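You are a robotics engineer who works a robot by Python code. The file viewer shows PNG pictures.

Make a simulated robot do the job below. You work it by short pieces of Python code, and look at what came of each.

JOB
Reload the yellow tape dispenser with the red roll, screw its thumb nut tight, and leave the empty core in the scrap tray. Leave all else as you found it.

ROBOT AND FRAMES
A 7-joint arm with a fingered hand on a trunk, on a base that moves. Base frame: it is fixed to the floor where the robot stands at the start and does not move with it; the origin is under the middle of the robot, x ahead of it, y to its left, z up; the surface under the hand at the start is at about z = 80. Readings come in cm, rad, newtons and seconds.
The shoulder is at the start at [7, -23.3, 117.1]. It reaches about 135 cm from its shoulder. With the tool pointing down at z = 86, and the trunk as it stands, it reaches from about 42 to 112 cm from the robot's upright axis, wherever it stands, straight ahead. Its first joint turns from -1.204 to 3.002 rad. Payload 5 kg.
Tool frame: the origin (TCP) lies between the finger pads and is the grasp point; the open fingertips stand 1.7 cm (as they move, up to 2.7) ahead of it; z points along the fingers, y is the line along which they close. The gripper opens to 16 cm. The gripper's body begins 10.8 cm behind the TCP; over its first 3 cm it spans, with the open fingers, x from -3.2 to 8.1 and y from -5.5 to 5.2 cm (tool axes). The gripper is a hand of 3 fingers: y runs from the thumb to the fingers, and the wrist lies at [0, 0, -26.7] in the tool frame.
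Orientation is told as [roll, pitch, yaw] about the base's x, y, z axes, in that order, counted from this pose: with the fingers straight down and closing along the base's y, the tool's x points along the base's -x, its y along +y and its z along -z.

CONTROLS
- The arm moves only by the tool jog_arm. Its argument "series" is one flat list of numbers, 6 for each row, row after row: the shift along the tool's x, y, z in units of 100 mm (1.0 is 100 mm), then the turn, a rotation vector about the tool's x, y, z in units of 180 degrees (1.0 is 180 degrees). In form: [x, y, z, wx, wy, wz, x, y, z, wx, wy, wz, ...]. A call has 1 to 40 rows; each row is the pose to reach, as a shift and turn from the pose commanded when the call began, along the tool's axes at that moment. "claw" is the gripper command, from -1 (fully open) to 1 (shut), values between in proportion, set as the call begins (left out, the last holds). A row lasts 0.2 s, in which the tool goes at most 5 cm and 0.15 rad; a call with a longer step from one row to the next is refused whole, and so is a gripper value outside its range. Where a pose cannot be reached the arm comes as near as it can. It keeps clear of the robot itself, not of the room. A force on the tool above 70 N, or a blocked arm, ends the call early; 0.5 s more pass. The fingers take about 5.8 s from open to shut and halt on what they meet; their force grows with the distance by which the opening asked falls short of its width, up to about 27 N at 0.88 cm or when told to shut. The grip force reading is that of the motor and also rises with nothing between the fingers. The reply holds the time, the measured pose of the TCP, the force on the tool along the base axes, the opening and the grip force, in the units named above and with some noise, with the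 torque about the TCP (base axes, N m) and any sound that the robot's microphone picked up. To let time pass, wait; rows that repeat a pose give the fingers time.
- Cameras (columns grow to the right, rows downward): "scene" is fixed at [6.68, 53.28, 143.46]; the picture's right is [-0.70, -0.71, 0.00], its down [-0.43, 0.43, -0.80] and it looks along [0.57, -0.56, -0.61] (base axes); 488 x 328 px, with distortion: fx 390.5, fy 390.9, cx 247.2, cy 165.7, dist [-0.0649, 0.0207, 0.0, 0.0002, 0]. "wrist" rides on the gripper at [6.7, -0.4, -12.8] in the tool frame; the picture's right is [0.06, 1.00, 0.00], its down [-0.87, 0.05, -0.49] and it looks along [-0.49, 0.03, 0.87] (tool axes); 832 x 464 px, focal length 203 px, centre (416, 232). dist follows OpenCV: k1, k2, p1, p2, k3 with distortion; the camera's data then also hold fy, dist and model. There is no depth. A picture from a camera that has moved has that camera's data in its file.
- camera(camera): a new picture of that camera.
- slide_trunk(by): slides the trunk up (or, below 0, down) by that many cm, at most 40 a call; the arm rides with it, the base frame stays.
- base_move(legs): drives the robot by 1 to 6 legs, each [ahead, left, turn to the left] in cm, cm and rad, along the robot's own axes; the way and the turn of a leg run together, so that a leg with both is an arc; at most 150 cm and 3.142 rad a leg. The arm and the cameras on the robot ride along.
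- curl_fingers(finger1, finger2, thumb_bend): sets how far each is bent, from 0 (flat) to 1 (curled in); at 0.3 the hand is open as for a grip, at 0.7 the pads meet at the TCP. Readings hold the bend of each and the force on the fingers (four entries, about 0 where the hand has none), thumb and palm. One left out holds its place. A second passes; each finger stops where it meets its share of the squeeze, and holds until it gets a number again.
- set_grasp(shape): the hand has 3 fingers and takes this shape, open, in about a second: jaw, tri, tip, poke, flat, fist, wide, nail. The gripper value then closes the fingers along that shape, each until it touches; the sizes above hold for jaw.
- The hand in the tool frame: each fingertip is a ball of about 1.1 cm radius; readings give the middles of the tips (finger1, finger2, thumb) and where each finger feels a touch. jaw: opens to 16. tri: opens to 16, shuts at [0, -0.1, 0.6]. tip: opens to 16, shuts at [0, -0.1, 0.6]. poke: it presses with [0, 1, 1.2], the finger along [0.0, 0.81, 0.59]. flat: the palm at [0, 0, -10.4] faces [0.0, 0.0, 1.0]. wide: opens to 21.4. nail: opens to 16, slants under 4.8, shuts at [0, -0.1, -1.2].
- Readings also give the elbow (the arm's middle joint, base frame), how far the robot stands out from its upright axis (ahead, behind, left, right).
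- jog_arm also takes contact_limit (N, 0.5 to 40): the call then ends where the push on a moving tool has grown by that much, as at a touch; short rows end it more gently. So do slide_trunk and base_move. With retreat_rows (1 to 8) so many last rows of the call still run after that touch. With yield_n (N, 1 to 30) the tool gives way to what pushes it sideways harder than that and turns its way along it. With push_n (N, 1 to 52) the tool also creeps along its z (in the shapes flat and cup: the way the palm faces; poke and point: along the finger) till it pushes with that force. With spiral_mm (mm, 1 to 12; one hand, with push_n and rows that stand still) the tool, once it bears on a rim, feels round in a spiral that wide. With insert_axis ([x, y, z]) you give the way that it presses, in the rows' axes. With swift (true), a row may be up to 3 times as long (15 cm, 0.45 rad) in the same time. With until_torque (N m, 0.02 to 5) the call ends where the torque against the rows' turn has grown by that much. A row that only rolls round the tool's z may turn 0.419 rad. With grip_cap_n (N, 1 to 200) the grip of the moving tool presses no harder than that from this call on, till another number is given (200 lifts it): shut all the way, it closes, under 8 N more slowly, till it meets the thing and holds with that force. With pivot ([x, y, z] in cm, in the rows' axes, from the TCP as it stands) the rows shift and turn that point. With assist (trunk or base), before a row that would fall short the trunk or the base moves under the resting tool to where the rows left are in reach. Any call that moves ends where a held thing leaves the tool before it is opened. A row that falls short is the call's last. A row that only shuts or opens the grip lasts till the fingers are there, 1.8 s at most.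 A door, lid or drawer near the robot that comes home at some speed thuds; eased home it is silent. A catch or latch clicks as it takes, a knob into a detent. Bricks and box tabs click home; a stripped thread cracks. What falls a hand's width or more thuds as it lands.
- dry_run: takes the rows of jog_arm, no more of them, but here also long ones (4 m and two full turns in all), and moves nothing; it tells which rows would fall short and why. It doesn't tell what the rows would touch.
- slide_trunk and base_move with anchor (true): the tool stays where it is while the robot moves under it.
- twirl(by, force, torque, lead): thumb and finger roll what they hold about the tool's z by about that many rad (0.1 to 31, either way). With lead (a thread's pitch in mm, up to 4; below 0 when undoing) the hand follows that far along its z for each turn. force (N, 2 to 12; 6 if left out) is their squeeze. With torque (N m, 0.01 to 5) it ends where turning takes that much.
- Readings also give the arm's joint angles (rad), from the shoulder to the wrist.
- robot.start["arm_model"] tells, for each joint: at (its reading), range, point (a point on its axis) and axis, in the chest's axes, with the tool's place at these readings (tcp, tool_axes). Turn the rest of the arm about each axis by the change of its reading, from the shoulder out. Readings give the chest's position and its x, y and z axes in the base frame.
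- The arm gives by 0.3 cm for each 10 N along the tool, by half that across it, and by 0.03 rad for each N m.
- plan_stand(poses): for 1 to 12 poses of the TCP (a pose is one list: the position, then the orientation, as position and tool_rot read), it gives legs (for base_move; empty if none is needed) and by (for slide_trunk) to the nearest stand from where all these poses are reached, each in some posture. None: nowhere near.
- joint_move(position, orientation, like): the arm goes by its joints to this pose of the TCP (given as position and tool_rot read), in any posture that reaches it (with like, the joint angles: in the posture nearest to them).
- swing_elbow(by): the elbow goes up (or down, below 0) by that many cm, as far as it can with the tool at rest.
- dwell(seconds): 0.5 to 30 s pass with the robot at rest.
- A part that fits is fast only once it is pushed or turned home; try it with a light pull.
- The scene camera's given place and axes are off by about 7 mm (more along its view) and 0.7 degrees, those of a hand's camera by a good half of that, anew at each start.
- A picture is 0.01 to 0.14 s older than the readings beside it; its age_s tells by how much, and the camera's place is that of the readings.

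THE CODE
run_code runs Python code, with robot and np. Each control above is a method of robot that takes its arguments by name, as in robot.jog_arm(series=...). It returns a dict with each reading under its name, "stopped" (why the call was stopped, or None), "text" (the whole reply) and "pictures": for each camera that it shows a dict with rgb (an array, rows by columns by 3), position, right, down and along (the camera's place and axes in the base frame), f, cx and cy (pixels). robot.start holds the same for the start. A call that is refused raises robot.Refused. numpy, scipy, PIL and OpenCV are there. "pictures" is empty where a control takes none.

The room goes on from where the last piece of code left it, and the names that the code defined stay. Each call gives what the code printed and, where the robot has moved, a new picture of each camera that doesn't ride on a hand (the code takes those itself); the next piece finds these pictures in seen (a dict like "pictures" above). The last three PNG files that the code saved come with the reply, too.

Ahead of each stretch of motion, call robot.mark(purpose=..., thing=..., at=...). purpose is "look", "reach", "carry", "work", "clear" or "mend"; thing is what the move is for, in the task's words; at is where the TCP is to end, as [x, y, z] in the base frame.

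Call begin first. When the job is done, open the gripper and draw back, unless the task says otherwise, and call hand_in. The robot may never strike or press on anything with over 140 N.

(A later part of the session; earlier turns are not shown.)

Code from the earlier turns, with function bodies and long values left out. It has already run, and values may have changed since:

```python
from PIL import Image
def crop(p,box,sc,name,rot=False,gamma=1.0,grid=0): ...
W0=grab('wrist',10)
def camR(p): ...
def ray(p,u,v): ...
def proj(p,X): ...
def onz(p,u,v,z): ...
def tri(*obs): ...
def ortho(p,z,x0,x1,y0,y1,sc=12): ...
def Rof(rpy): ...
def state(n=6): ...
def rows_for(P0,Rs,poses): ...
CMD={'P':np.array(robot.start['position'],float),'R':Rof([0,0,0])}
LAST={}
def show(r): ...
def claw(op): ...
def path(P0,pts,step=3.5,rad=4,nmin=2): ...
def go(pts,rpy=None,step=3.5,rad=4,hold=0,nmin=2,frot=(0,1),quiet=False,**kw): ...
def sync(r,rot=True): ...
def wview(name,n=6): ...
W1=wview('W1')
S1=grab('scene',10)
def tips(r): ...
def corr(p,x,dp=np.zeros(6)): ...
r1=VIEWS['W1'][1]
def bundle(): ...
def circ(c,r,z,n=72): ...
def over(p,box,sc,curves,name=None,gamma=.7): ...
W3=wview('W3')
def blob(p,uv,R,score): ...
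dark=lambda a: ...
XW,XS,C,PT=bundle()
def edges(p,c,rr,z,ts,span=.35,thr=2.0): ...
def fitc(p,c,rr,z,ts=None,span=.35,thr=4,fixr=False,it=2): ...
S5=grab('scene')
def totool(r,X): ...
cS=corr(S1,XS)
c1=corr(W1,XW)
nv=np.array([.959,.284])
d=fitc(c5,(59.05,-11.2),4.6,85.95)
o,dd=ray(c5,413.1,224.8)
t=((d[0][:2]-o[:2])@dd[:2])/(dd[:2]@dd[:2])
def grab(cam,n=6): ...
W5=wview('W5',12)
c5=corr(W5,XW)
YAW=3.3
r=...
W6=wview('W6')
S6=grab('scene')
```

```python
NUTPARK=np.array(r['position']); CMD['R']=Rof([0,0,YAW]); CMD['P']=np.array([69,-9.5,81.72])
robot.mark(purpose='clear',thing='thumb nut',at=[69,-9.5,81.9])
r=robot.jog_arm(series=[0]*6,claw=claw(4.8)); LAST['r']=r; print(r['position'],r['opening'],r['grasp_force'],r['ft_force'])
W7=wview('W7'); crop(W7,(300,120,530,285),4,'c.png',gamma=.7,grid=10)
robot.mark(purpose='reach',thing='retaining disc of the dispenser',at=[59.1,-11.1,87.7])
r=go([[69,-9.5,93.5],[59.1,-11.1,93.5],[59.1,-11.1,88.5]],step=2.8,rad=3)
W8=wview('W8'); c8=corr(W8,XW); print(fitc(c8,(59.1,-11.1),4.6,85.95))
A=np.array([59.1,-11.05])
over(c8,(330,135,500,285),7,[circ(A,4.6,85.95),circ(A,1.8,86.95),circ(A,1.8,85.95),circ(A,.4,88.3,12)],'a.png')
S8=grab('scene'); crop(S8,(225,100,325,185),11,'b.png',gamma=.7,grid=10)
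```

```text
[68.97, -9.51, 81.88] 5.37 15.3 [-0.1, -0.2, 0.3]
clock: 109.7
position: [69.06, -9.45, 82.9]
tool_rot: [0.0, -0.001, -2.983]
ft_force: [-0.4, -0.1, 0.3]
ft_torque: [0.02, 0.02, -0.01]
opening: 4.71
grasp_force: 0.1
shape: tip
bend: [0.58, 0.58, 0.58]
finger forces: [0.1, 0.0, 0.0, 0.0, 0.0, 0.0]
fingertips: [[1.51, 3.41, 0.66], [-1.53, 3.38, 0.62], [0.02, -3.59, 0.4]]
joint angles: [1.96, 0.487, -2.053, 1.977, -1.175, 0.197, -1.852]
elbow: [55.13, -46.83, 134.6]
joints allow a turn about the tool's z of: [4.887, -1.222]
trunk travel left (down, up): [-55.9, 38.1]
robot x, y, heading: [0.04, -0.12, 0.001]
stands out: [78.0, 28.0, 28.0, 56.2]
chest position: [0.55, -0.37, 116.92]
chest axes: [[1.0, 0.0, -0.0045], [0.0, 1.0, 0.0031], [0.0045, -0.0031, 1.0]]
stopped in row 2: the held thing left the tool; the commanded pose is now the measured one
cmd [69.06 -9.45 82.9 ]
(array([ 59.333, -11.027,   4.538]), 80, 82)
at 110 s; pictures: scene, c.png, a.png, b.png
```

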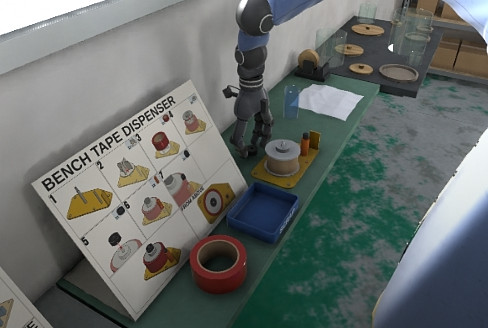

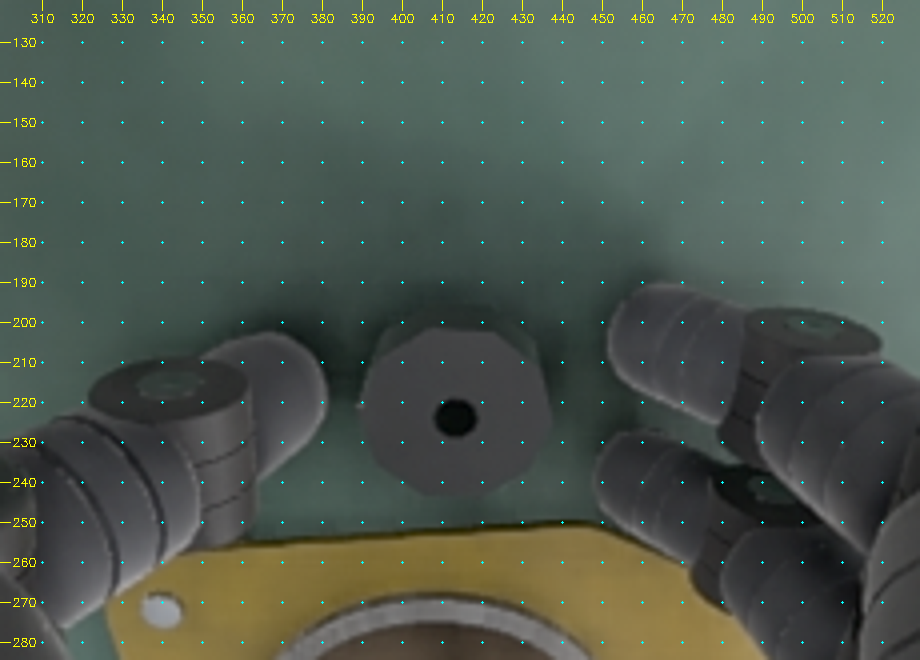

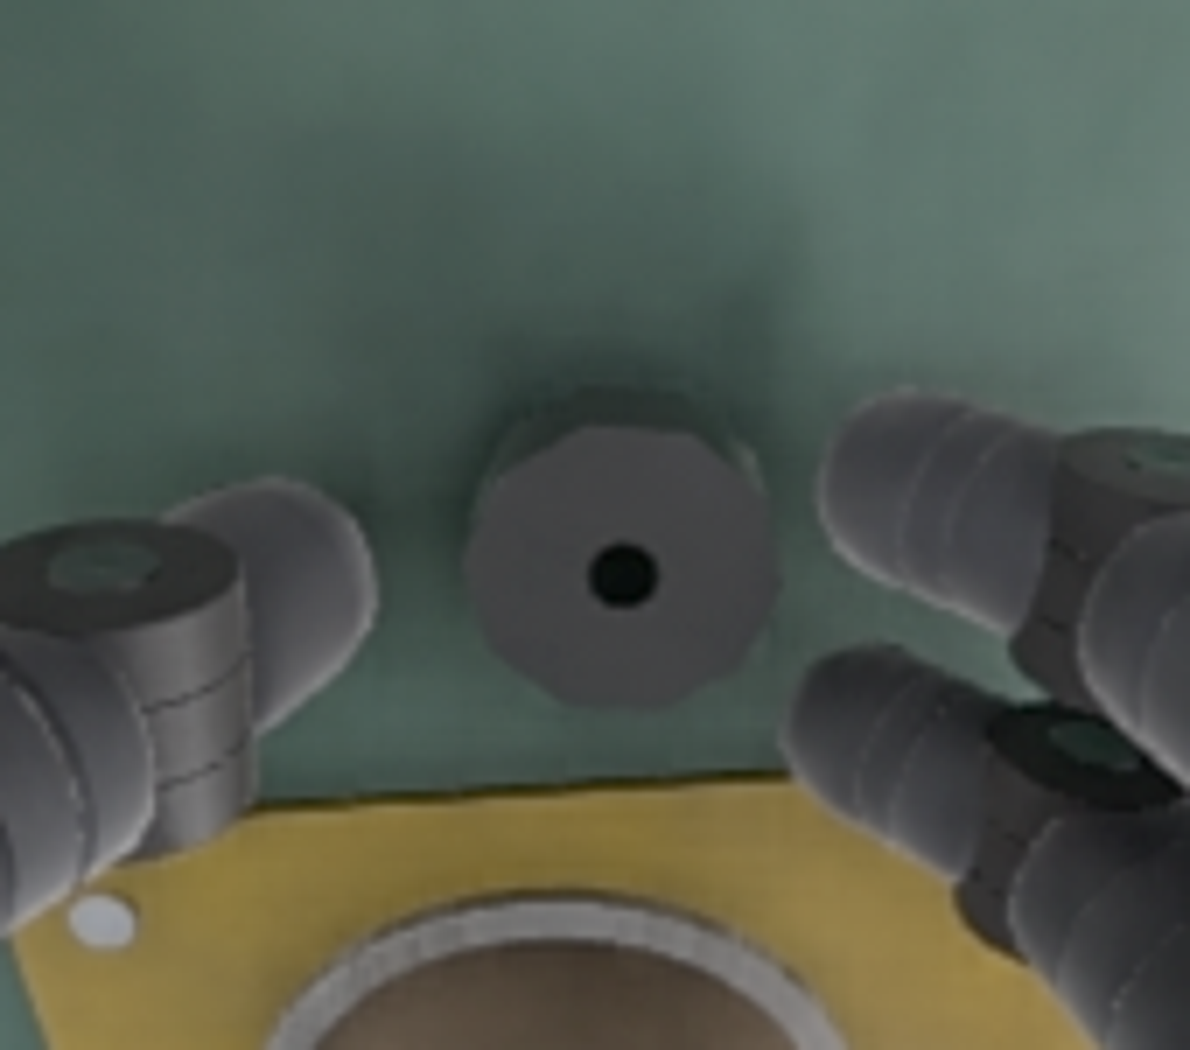

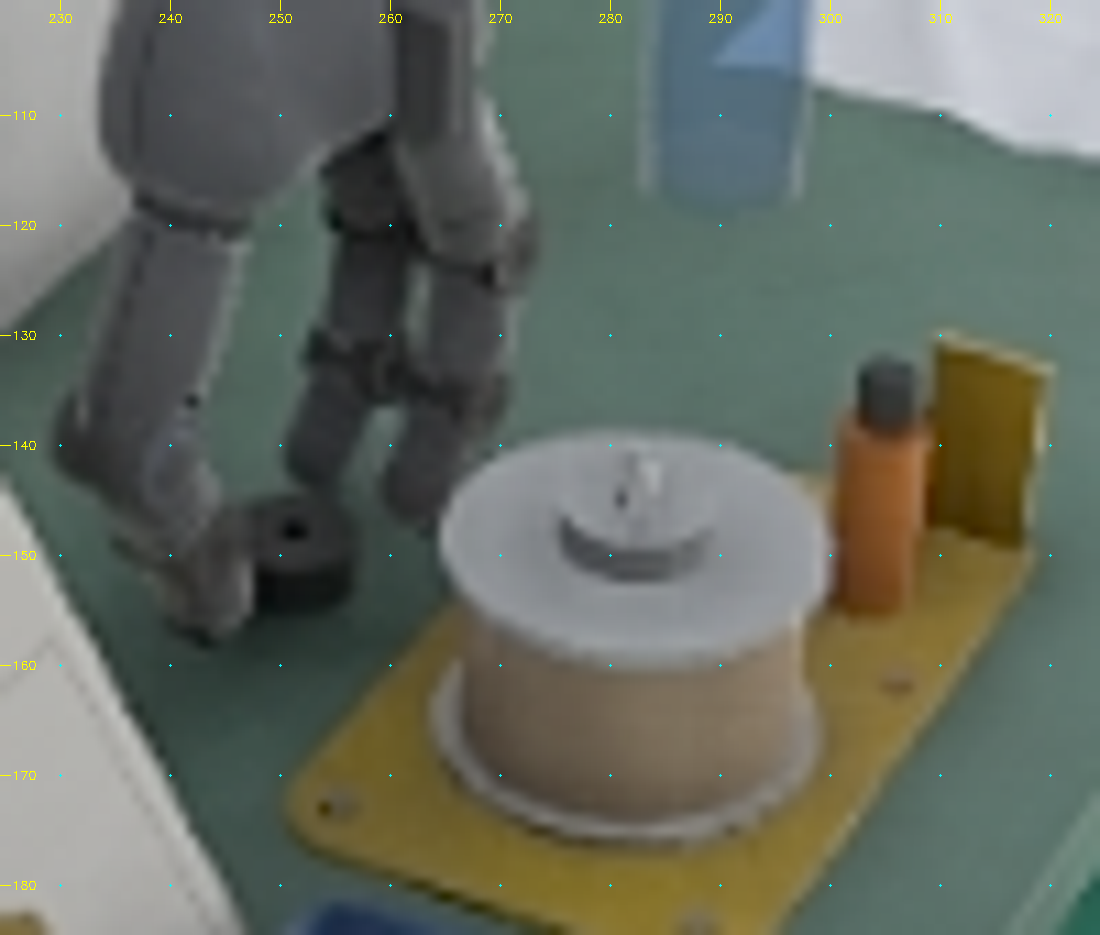

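```python
print('nut park',tri((corr(S8,XS),251.4,147.7),(c8,418.5,216.7),(corr(W7,XW),413.4,223.8)))
CMD['R']=Rof([0,-.001,YAW])
r=go([[69.06,-9.45,93.5],[59.15,-11.1,93.5],[59.15,-11.1,88.5]],rpy=[0,0,YAW],step=2.8,rad=3)
W8=wview('W8'); c8=corr(W8,XW); print(fitc(c8,(59.1,-11.1),4.6,85.95))
over(c8,(330,135,500,285),7,[circ(A,4.6,85.95),circ(A,1.8,86.95),circ(A,1.8,85.95),circ(A,.4,88.3,12)],'a.png')
S8=grab('scene'); crop(S8,(225,100,325,185),11,'b.png',gamma=.7,grid=10)
```

```text
nut park (array([69.151, -9.671, 81.828]), [0.18, 0.19, 0.2])
clock: 112.3
position: [59.18, -10.94, 88.53]
tool_rot: [0.002, -0.003, -2.984]
ft_force: [1.2, 0.1, 0.4]
ft_torque: [0.03, -0.01, -0.01]
opening: 4.74
grasp_force: 0.1
shape: tip
bend: [0.58, 0.58, 0.58]
finger forces: [0.0, 0.1, 0.0, 0.1, 0.0, 0.1]
fingertips: [[1.51, 3.41, 0.66], [-1.53, 3.38, 0.62], [0.02, -3.59, 0.4]]
joint angles: [2.046, 0.567, -1.979, 2.227, -1.227, 0.227, -1.682]
elbow: [51.49, -50.85, 137.93]
joints allow a turn about the tool's z of: [4.712, -1.222]
trunk travel left (down, up): [-55.9, 38.1]
robot x, y, heading: [0.04, -0.12, 0.001]
stands out: [68.1, 28.0, 28.0, 60.2]
chest position: [0.54, -0.4, 117.03]
chest axes: [[1.0, -0.0001, -0.0042], [0.0001, 1.0, 0.0034], [0.0042, -0.0034, 1.0]]
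cmd [ 59.15 -11.1   88.5 ]
(array([ 59.053, -11.19 ,   4.593]), 86, 98)
at 112 s; pictures: scene, a.png, b.png
```

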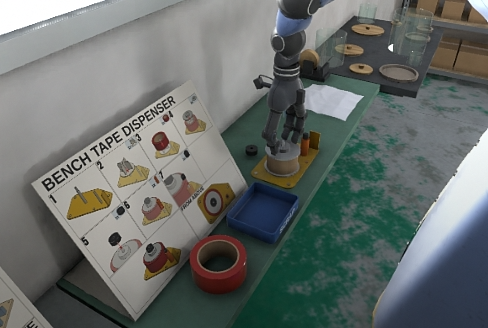

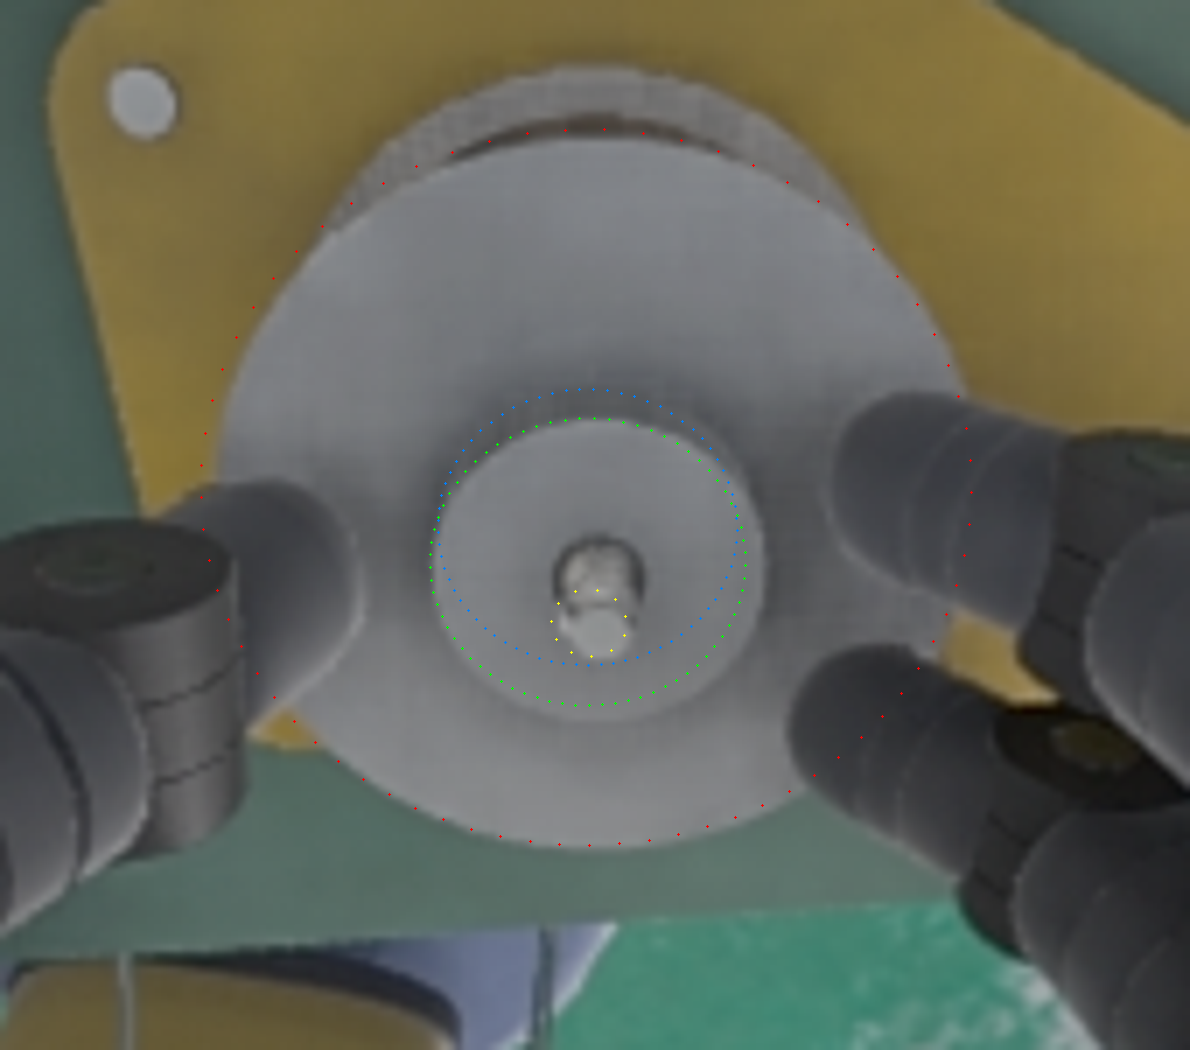

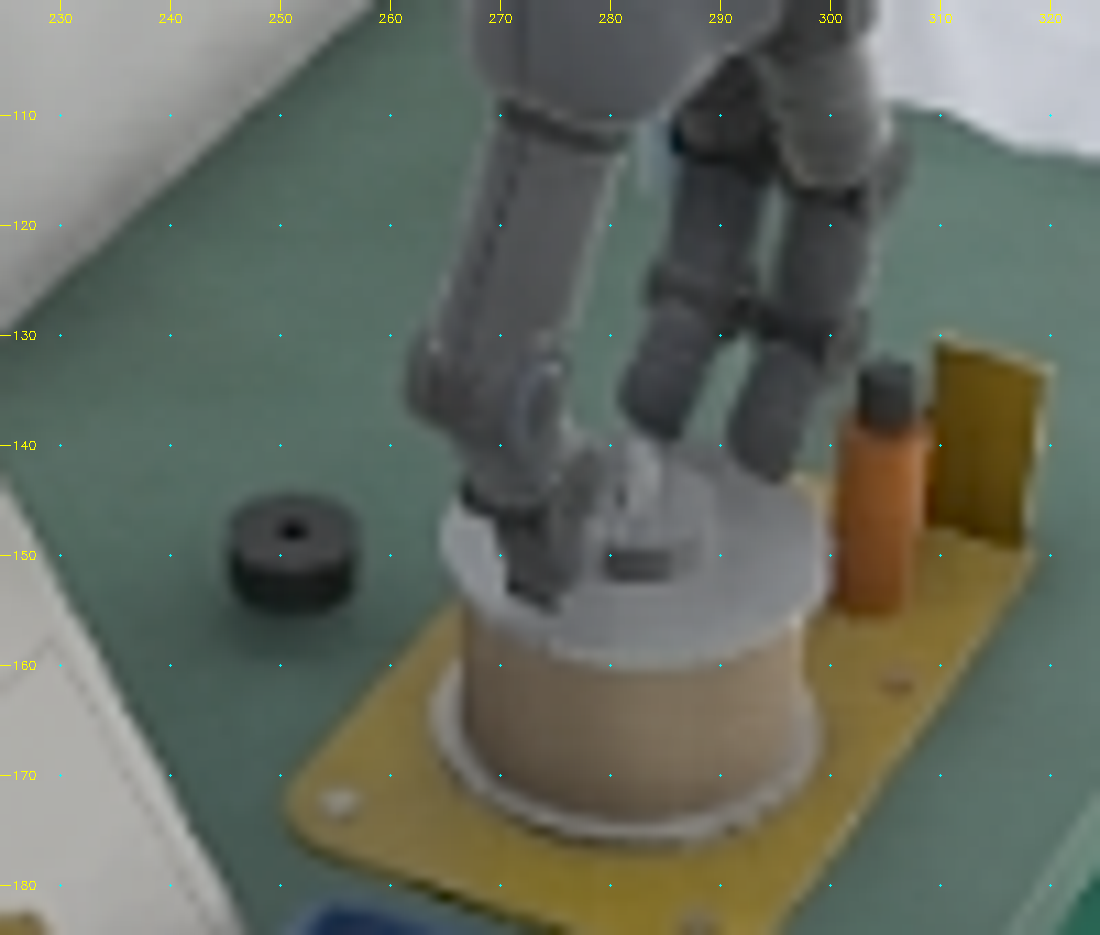

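```python
r=go([[59.12,-11.15,87.2]],step=.22,contact_limit=2.5,quiet=True); print(r['stopped'],r['position'],r['ft_force'],r['finger forces'])
CMD['R']=Rof([0,0,YAW]); CMD['P']=np.array([59.13,-11.13,r['position'][2]-.03])
r=robot.jog_arm(series=[0]*18,claw=1,grip_cap_n=12); show(r)
W9=wview('W9'); c9=corr(W9,XW); print(fitc(c9,(59.1,-11.1),4.6,85.95))
crop(W9,(330,135,500,285),7,'a.png',gamma=.7,grid=10)
S9=grab('scene'); crop(S9,(225,100,325,185),11,'b.png',gamma=.7,grid=10)
```

```text
stopped in row 6: the force on the tool changed by as much as was asked; the commanded pose now lies on the row's line, as far along as the tool got [59.17, -10.96, 88.05] [0.0, 0.3, 2.0] [0.2, 0.1, 0.0, 0.1, 1.2, 0.0]
clock: 115.9
position: [59.15, -11.08, 87.93]
tool_rot: [0.002, -0.001, -2.984]
ft_force: [0.3, 2.1, 1.9]
mean force: [0.2, 0.69, 1.34]
ft_torque: [0.01, -0.01, -0.03]
opening: 2.73
grasp_force: 11.6
shape: tip
bend: [0.64, 0.63, 0.63]
finger forces: [4.3, 4.4, 0.0, 0.1, 10.4, 0.1]
fingertips: [[1.55, 2.35, 0.62], [-1.47, 2.38, 0.62], [0.04, -2.56, 0.5]]
touch: [[1.06, 1.53, 0.87], [-0.98, 1.81, 0.82], [-0.09, -1.72, 0.78]]
joint angles: [2.037, 0.569, -1.983, 2.227, -1.223, 0.218, -1.686]
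elbow: [51.59, -50.81, 137.62]
joints allow a turn about the tool's z of: [4.712, -1.222]
trunk travel left (down, up): [-56.0, 38.0]
robot x, y, heading: [0.04, -0.12, 0.001]
stands out: [68.1, 28.0, 28.0, 60.3]
chest position: [0.54, -0.37, 117.03]
chest axes: [[1.0, 0.0, -0.0042], [0.0, 1.0, 0.0032], [0.0042, -0.0032, 1.0]]
(array([ 58.994, -11.103,   4.595]), 77, 89)
at 116 s; pictures: scene, a.png, b.png
```

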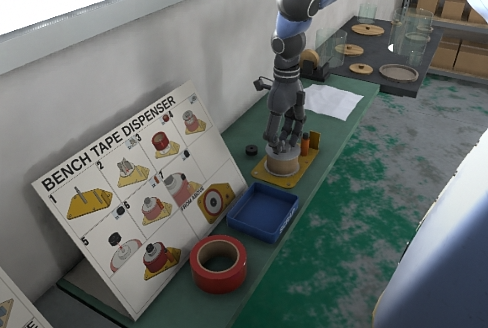

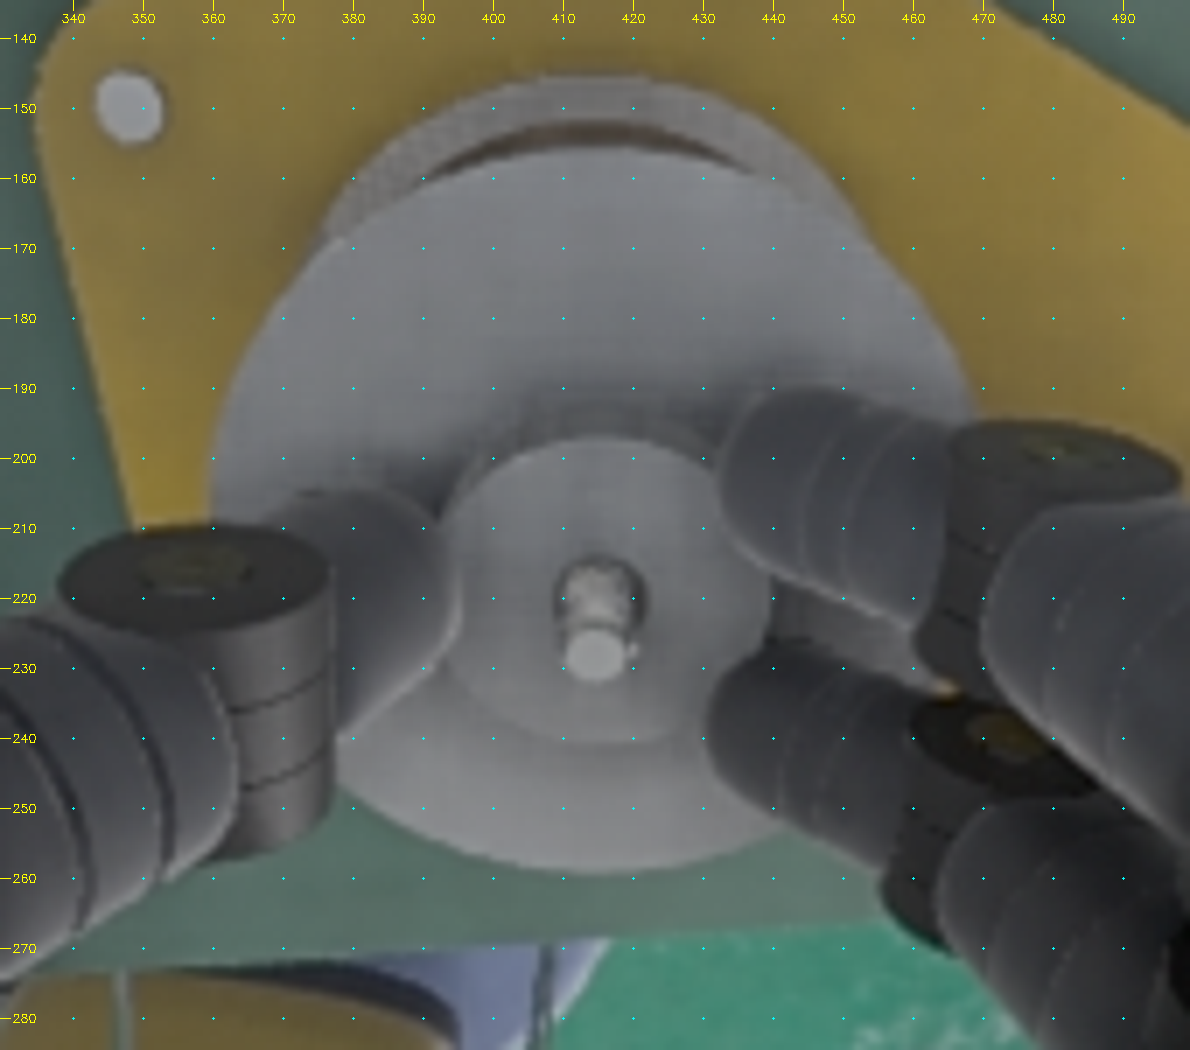

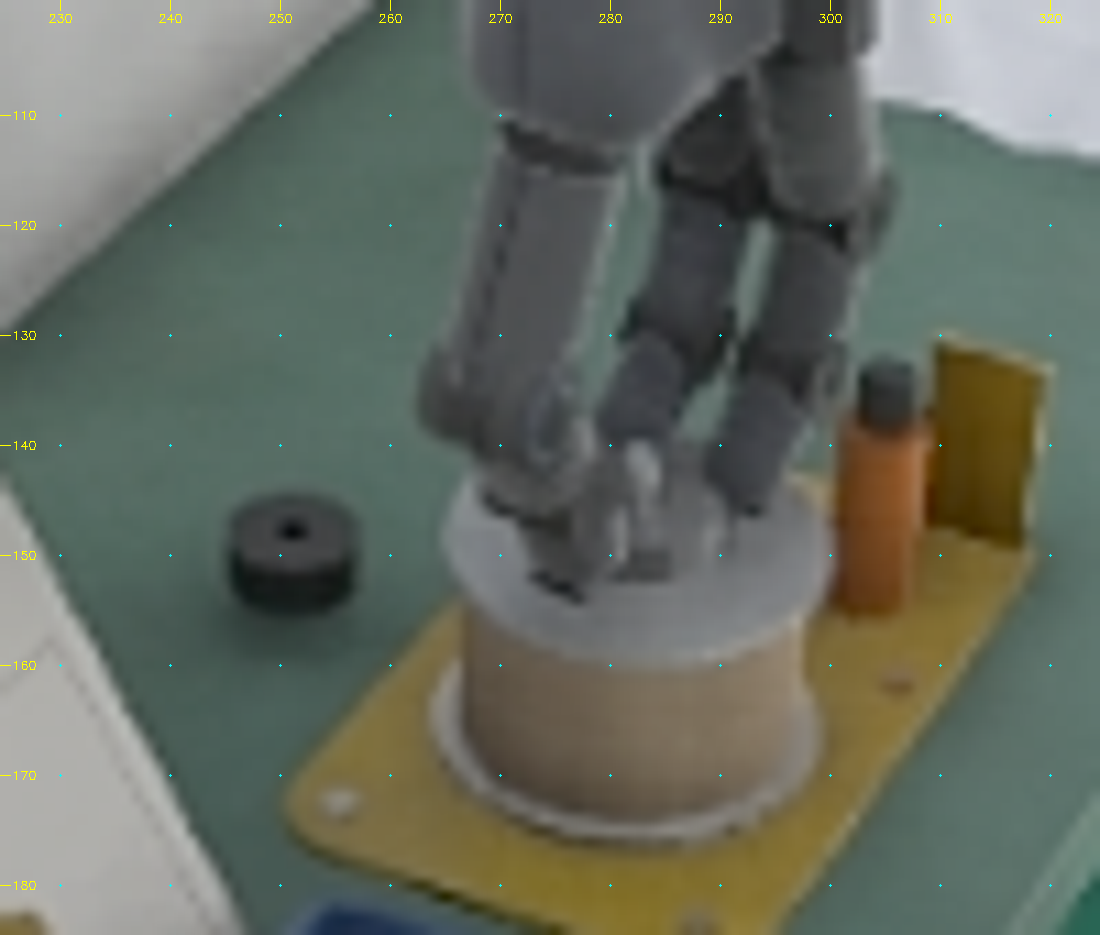

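```python
R_DISC=r; DISC_CMD=CMD['P'].copy()
robot.mark(purpose='carry',thing='retaining disc of the dispenser',at=[69.9,-20.3,82.3])
r=go([[59.13,-11.1,92.8]],step=.8)
W10=wview('W10'); c10=corr(W10,XW); print(fitc(c10,(59.1,-11.1),4.6,85.95+r['position'][2]-87.93))
crop(W10,(330,135,500,285),7,'a.png',gamma=.7,grid=10)
S10=grab('scene'); crop(S10,(225,100,325,185),11,'b.png',gamma=.7,grid=10)
```

```text
clock: 118.2
position: [59.34, -11.07, 92.8]
tool_rot: [0.002, -0.001, -2.984]
ft_force: [-0.7, -0.5, 0.1]
ft_torque: [0.02, 0.01, 0.0]
opening: 2.64
grasp_force: 12.5
shape: tip
bend: [0.64, 0.63, 0.63]
finger forces: [5.0, 4.7, 0.1, 0.0, 9.1, 0.0]
fingertips: [[1.55, 2.35, 0.62], [-1.47, 2.38, 0.62], [0.01, -2.46, 0.57]]
touch: [[1.27, 1.54, 0.8], [-0.9, 1.82, 0.86], [-0.14, -1.68, 0.8]]
joint angles: [2.122, 0.572, -1.977, 2.224, -1.227, 0.307, -1.689]
elbow: [49.36, -50.69, 141.61]
joints allow a turn about the tool's z of: [4.712, -1.222]
trunk travel left (down, up): [-56.0, 38.0]
robot x, y, heading: [0.04, -0.12, 0.001]
stands out: [68.2, 28.0, 28.0, 60.4]
chest position: [0.52, -0.38, 117.06]
chest axes: [[1.0, 0.0, -0.004], [0.0, 1.0, 0.0033], [0.004, -0.0033, 1.0]]
cmd [ 59.13 -11.1   92.8 ]
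(array([ 59.35 , -11.24 ,   4.544]), 44, 63)
at 118 s; pictures: scene, a.png, b.png
```

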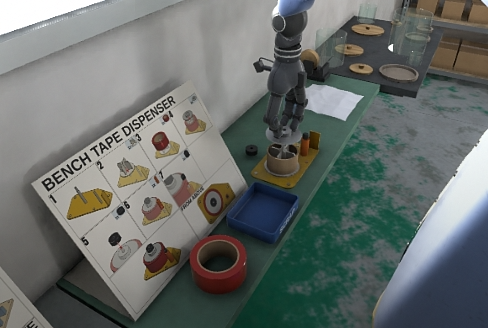

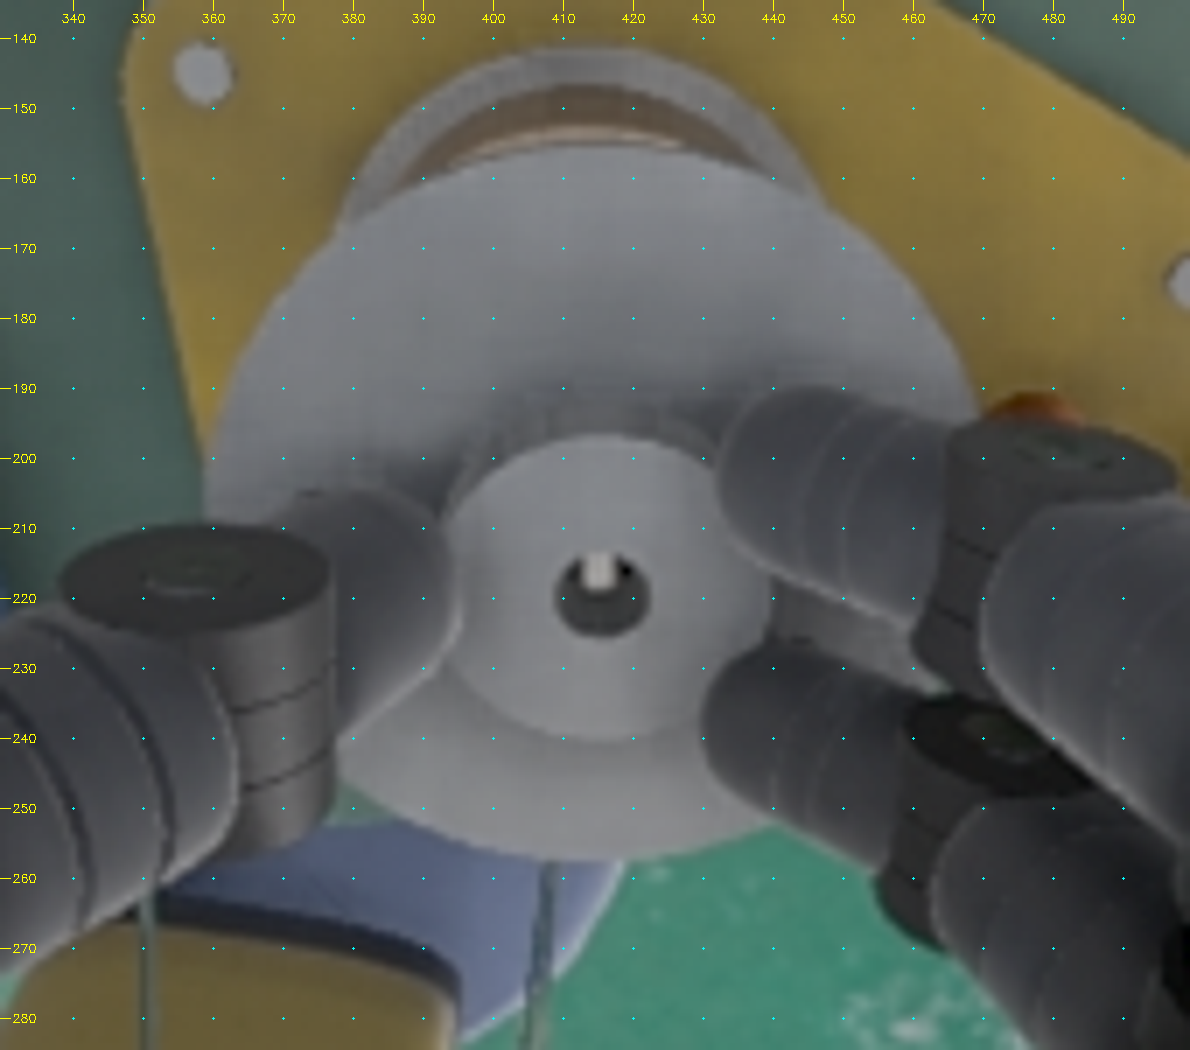

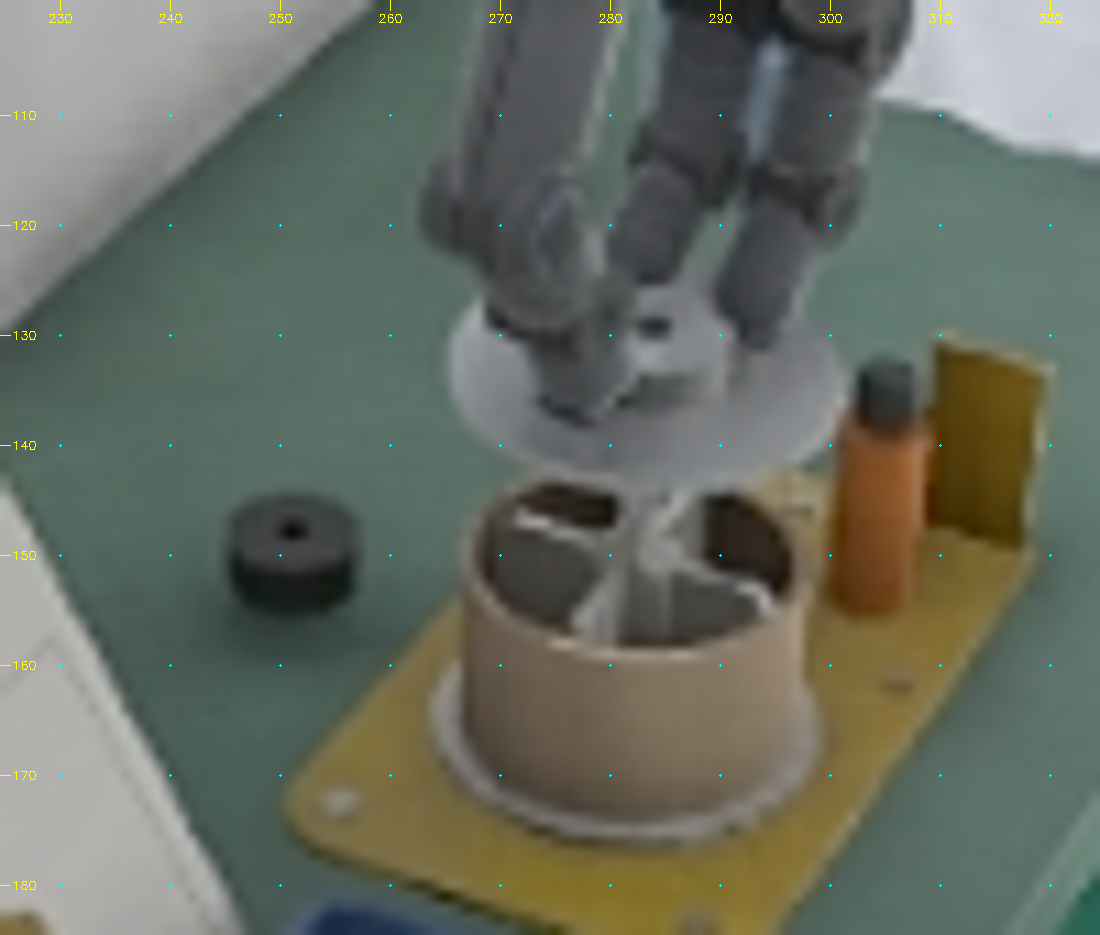

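```python
r=go([[69.9,-20.3,92.8],[69.9,-20.3,83.3]],step=2.5,rad=3,quiet=True); print(r['stopped'],r['position'],r['opening'])
if not r['stopped']:
    r=go([[69.9,-20.3,81.7]],step=.25,contact_limit=2.5)
W11=wview('W11'); c11=corr(W11,XW); print(fitc(c11,(69.9,-20.3),4.6,80.3))
crop(W11,(300,120,530,300),5,'a.png',gamma=.7,grid=10)
S11=grab('scene'); crop(S11,(225,100,325,185),11,'b.png',gamma=.7,grid=10)
```

```text
None [69.92, -20.4, 82.94] 2.64
clock: 122.8
position: [69.98, -20.28, 82.38]
tool_rot: [0.004, -0.003, -2.984]
ft_force: [0.5, 0.4, 1.3]
ft_torque: [-0.05, 0.05, 0.03]
opening: 2.71
grasp_force: 11.5
shape: tip
bend: [0.64, 0.63, 0.63]
finger forces: [4.9, 5.7, 0.0, 0.0, 9.1, 0.1]
fingertips: [[1.55, 2.35, 0.62], [-1.47, 2.38, 0.62], [0.01, -2.46, 0.57]]
touch: [[1.16, 1.63, 0.85], [-1.03, 1.76, 0.77], [-0.09, -1.68, 0.82]]
joint angles: [1.99, 0.651, -2.124, 1.99, -1.183, 0.182, -2.018]
elbow: [50.63, -54.97, 133.98]
joints allow a turn about the tool's z of: [5.061, -1.047]
trunk travel left (down, up): [-56.0, 38.0]
robot x, y, heading: [0.04, -0.12, 0.001]
stands out: [78.9, 28.0, 28.0, 64.9]
chest position: [0.58, -0.45, 117.0]
chest axes: [[1.0, 0.0, -0.0045], [0.0, 1.0, 0.0038], [0.0045, -0.0038, 1.0]]
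stopped in row 7: the force on the tool changed by as much as was asked; the commanded pose now lies on the row's line, as far along as the tool got
cmd [ 69.98 -20.28  82.38]
(array([ 69.948, -20.535,   4.575]), 83, 91)
at 123 s; pictures: scene, a.png, b.png
```

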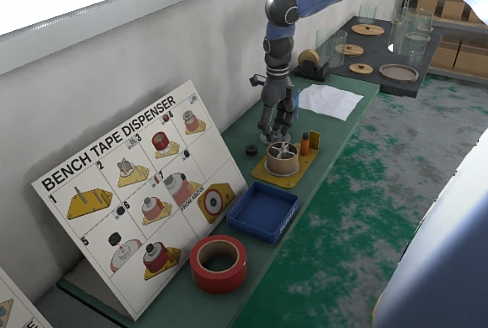

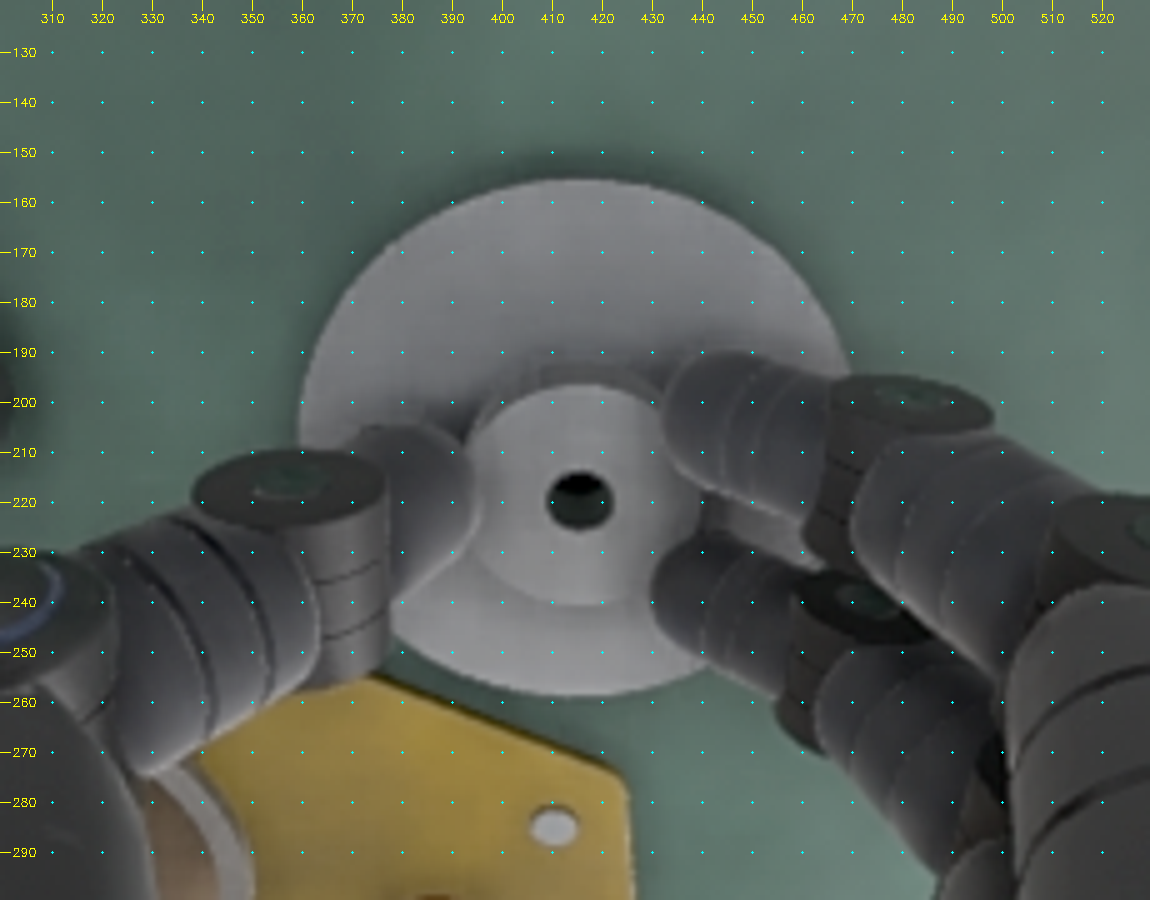

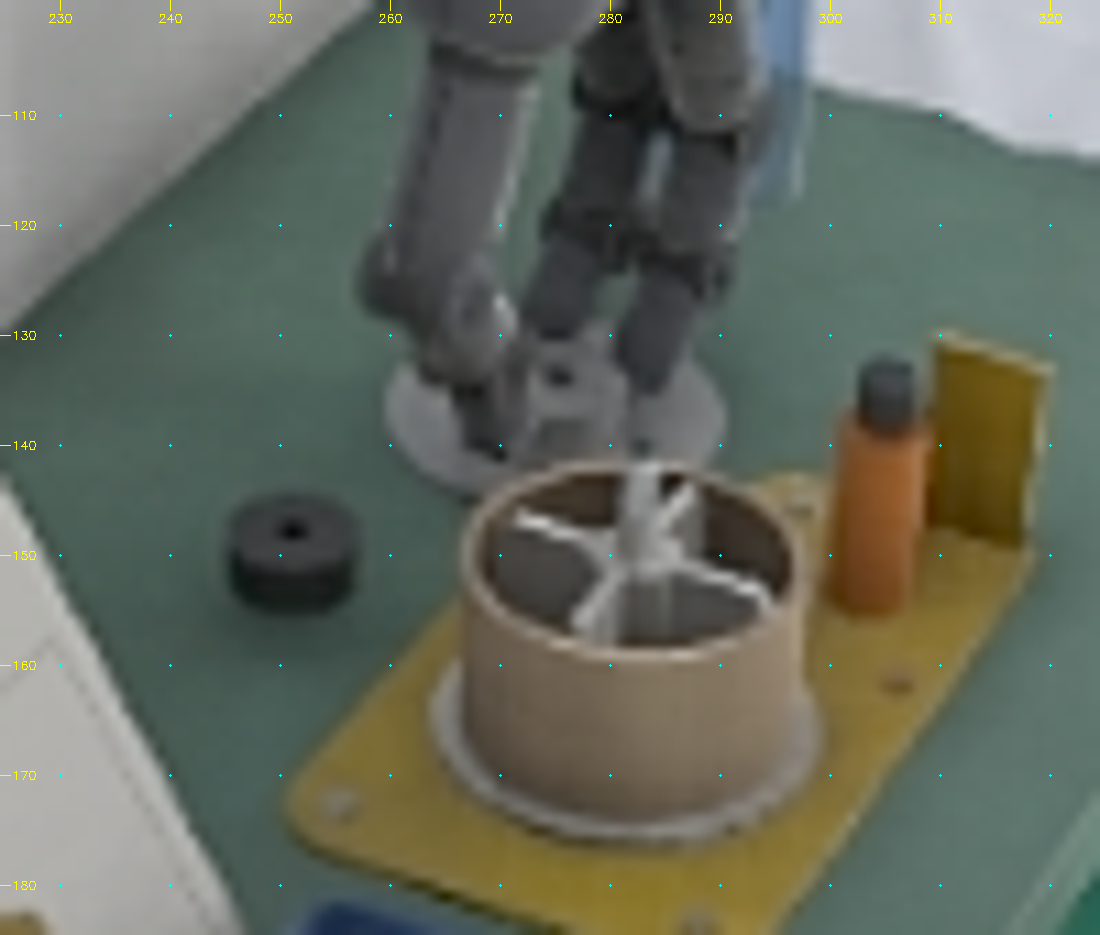

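```python
DISCPARK=np.array(r['position']); CMD['R']=Rof([0.002,-.001,YAW]); CMD['P']=np.array([69.92,-20.3,82.36])
robot.mark(purpose='clear',thing='retaining disc of the dispenser',at=[69.9,-20.3,82.4])
r=robot.jog_arm(series=[0]*6+[0,0,-.005,0,0,0]+[0,0,-.02,0,0,0],claw=claw(4.8)); LAST['r']=r; print(r['stopped'],r['position'],r['opening'],r['grasp_force'],r['ft_force'])
CMD['P'][2]+=.2
W12=wview('W12'); print(fitc(corr(W12,XW),(69.9,-20.3),4.6,80.3))
Y2=4.02
robot.mark(purpose='reach',thing='empty core',at=[59.1,-11.1,85])
r=go([[69.92,-20.3,93],[59.1,-11.1,93],[59.1,-11.1,89.5]],rpy=[0,0,Y2],step=2.6,rad=3,frot=(.25,.9),claw=claw(10.2))
W13=wview('W13'); c13=corr(W13,XW); print(fitc(c13,(59.1,-11.1),4.1,85.6,span=.2),fitc(c13,(59.1,-11.1),3.8,85.6,span=.2))
crop(W13,(330,125,500,275),7,'a.png',gamma=.7,grid=10)
S13=grab('scene'); crop(S13,(225,100,325,185),11,'b.png',gamma=.7,grid=10)
crop(W13,(0,0,832,464),2,'c.png',gamma=.7,grid=50)
```

```text
None [69.88, -20.38, 82.56] 4.79 0.0 [0.6, 0.9, 0.0]
(array([ 69.9  , -20.332,   4.554]), 90, 97)
clock: 127.5
position: [59.05, -11.0, 89.47]
tool_rot: [0.002, 0.0, -2.267]
ft_force: [0.9, 0.3, -0.3]
ft_torque: [-0.03, 0.05, 0.01]
opening: 9.97
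grasp_force: 0.1
shape: tip
bend: [0.45, 0.45, 0.45]
finger forces: [0.0, 0.0, 0.0, 0.0, 0.0, 0.0]
fingertips: [[1.55, 6.1, 0.57], [-1.53, 6.18, 0.78], [-0.1, -6.32, 0.49]]
joint angles: [2.1, 0.557, -2.026, 2.234, -1.178, 0.246, -2.391]
elbow: [50.61, -50.06, 140.51]
joints allow a turn about the tool's z of: [5.411, -0.524]
trunk travel left (down, up): [-56.0, 38.0]
robot x, y, heading: [0.04, -0.12, 0.001]
stands out: [67.8, 28.0, 28.0, 59.8]
chest position: [0.52, -0.27, 117.0]
chest axes: [[1.0, 0.0, -0.0041], [0.0, 1.0, 0.0033], [0.0041, -0.0033, 1.0]]
cmd [ 59.1 -11.1  89.5]
(array([ 59.321, -10.963,   4.02 ]), 111, 115) (array([ 59.135, -11.03 ,   3.84 ]), 70, 89)
at 127 s; pictures: scene, a.png, b.png, c.png
```

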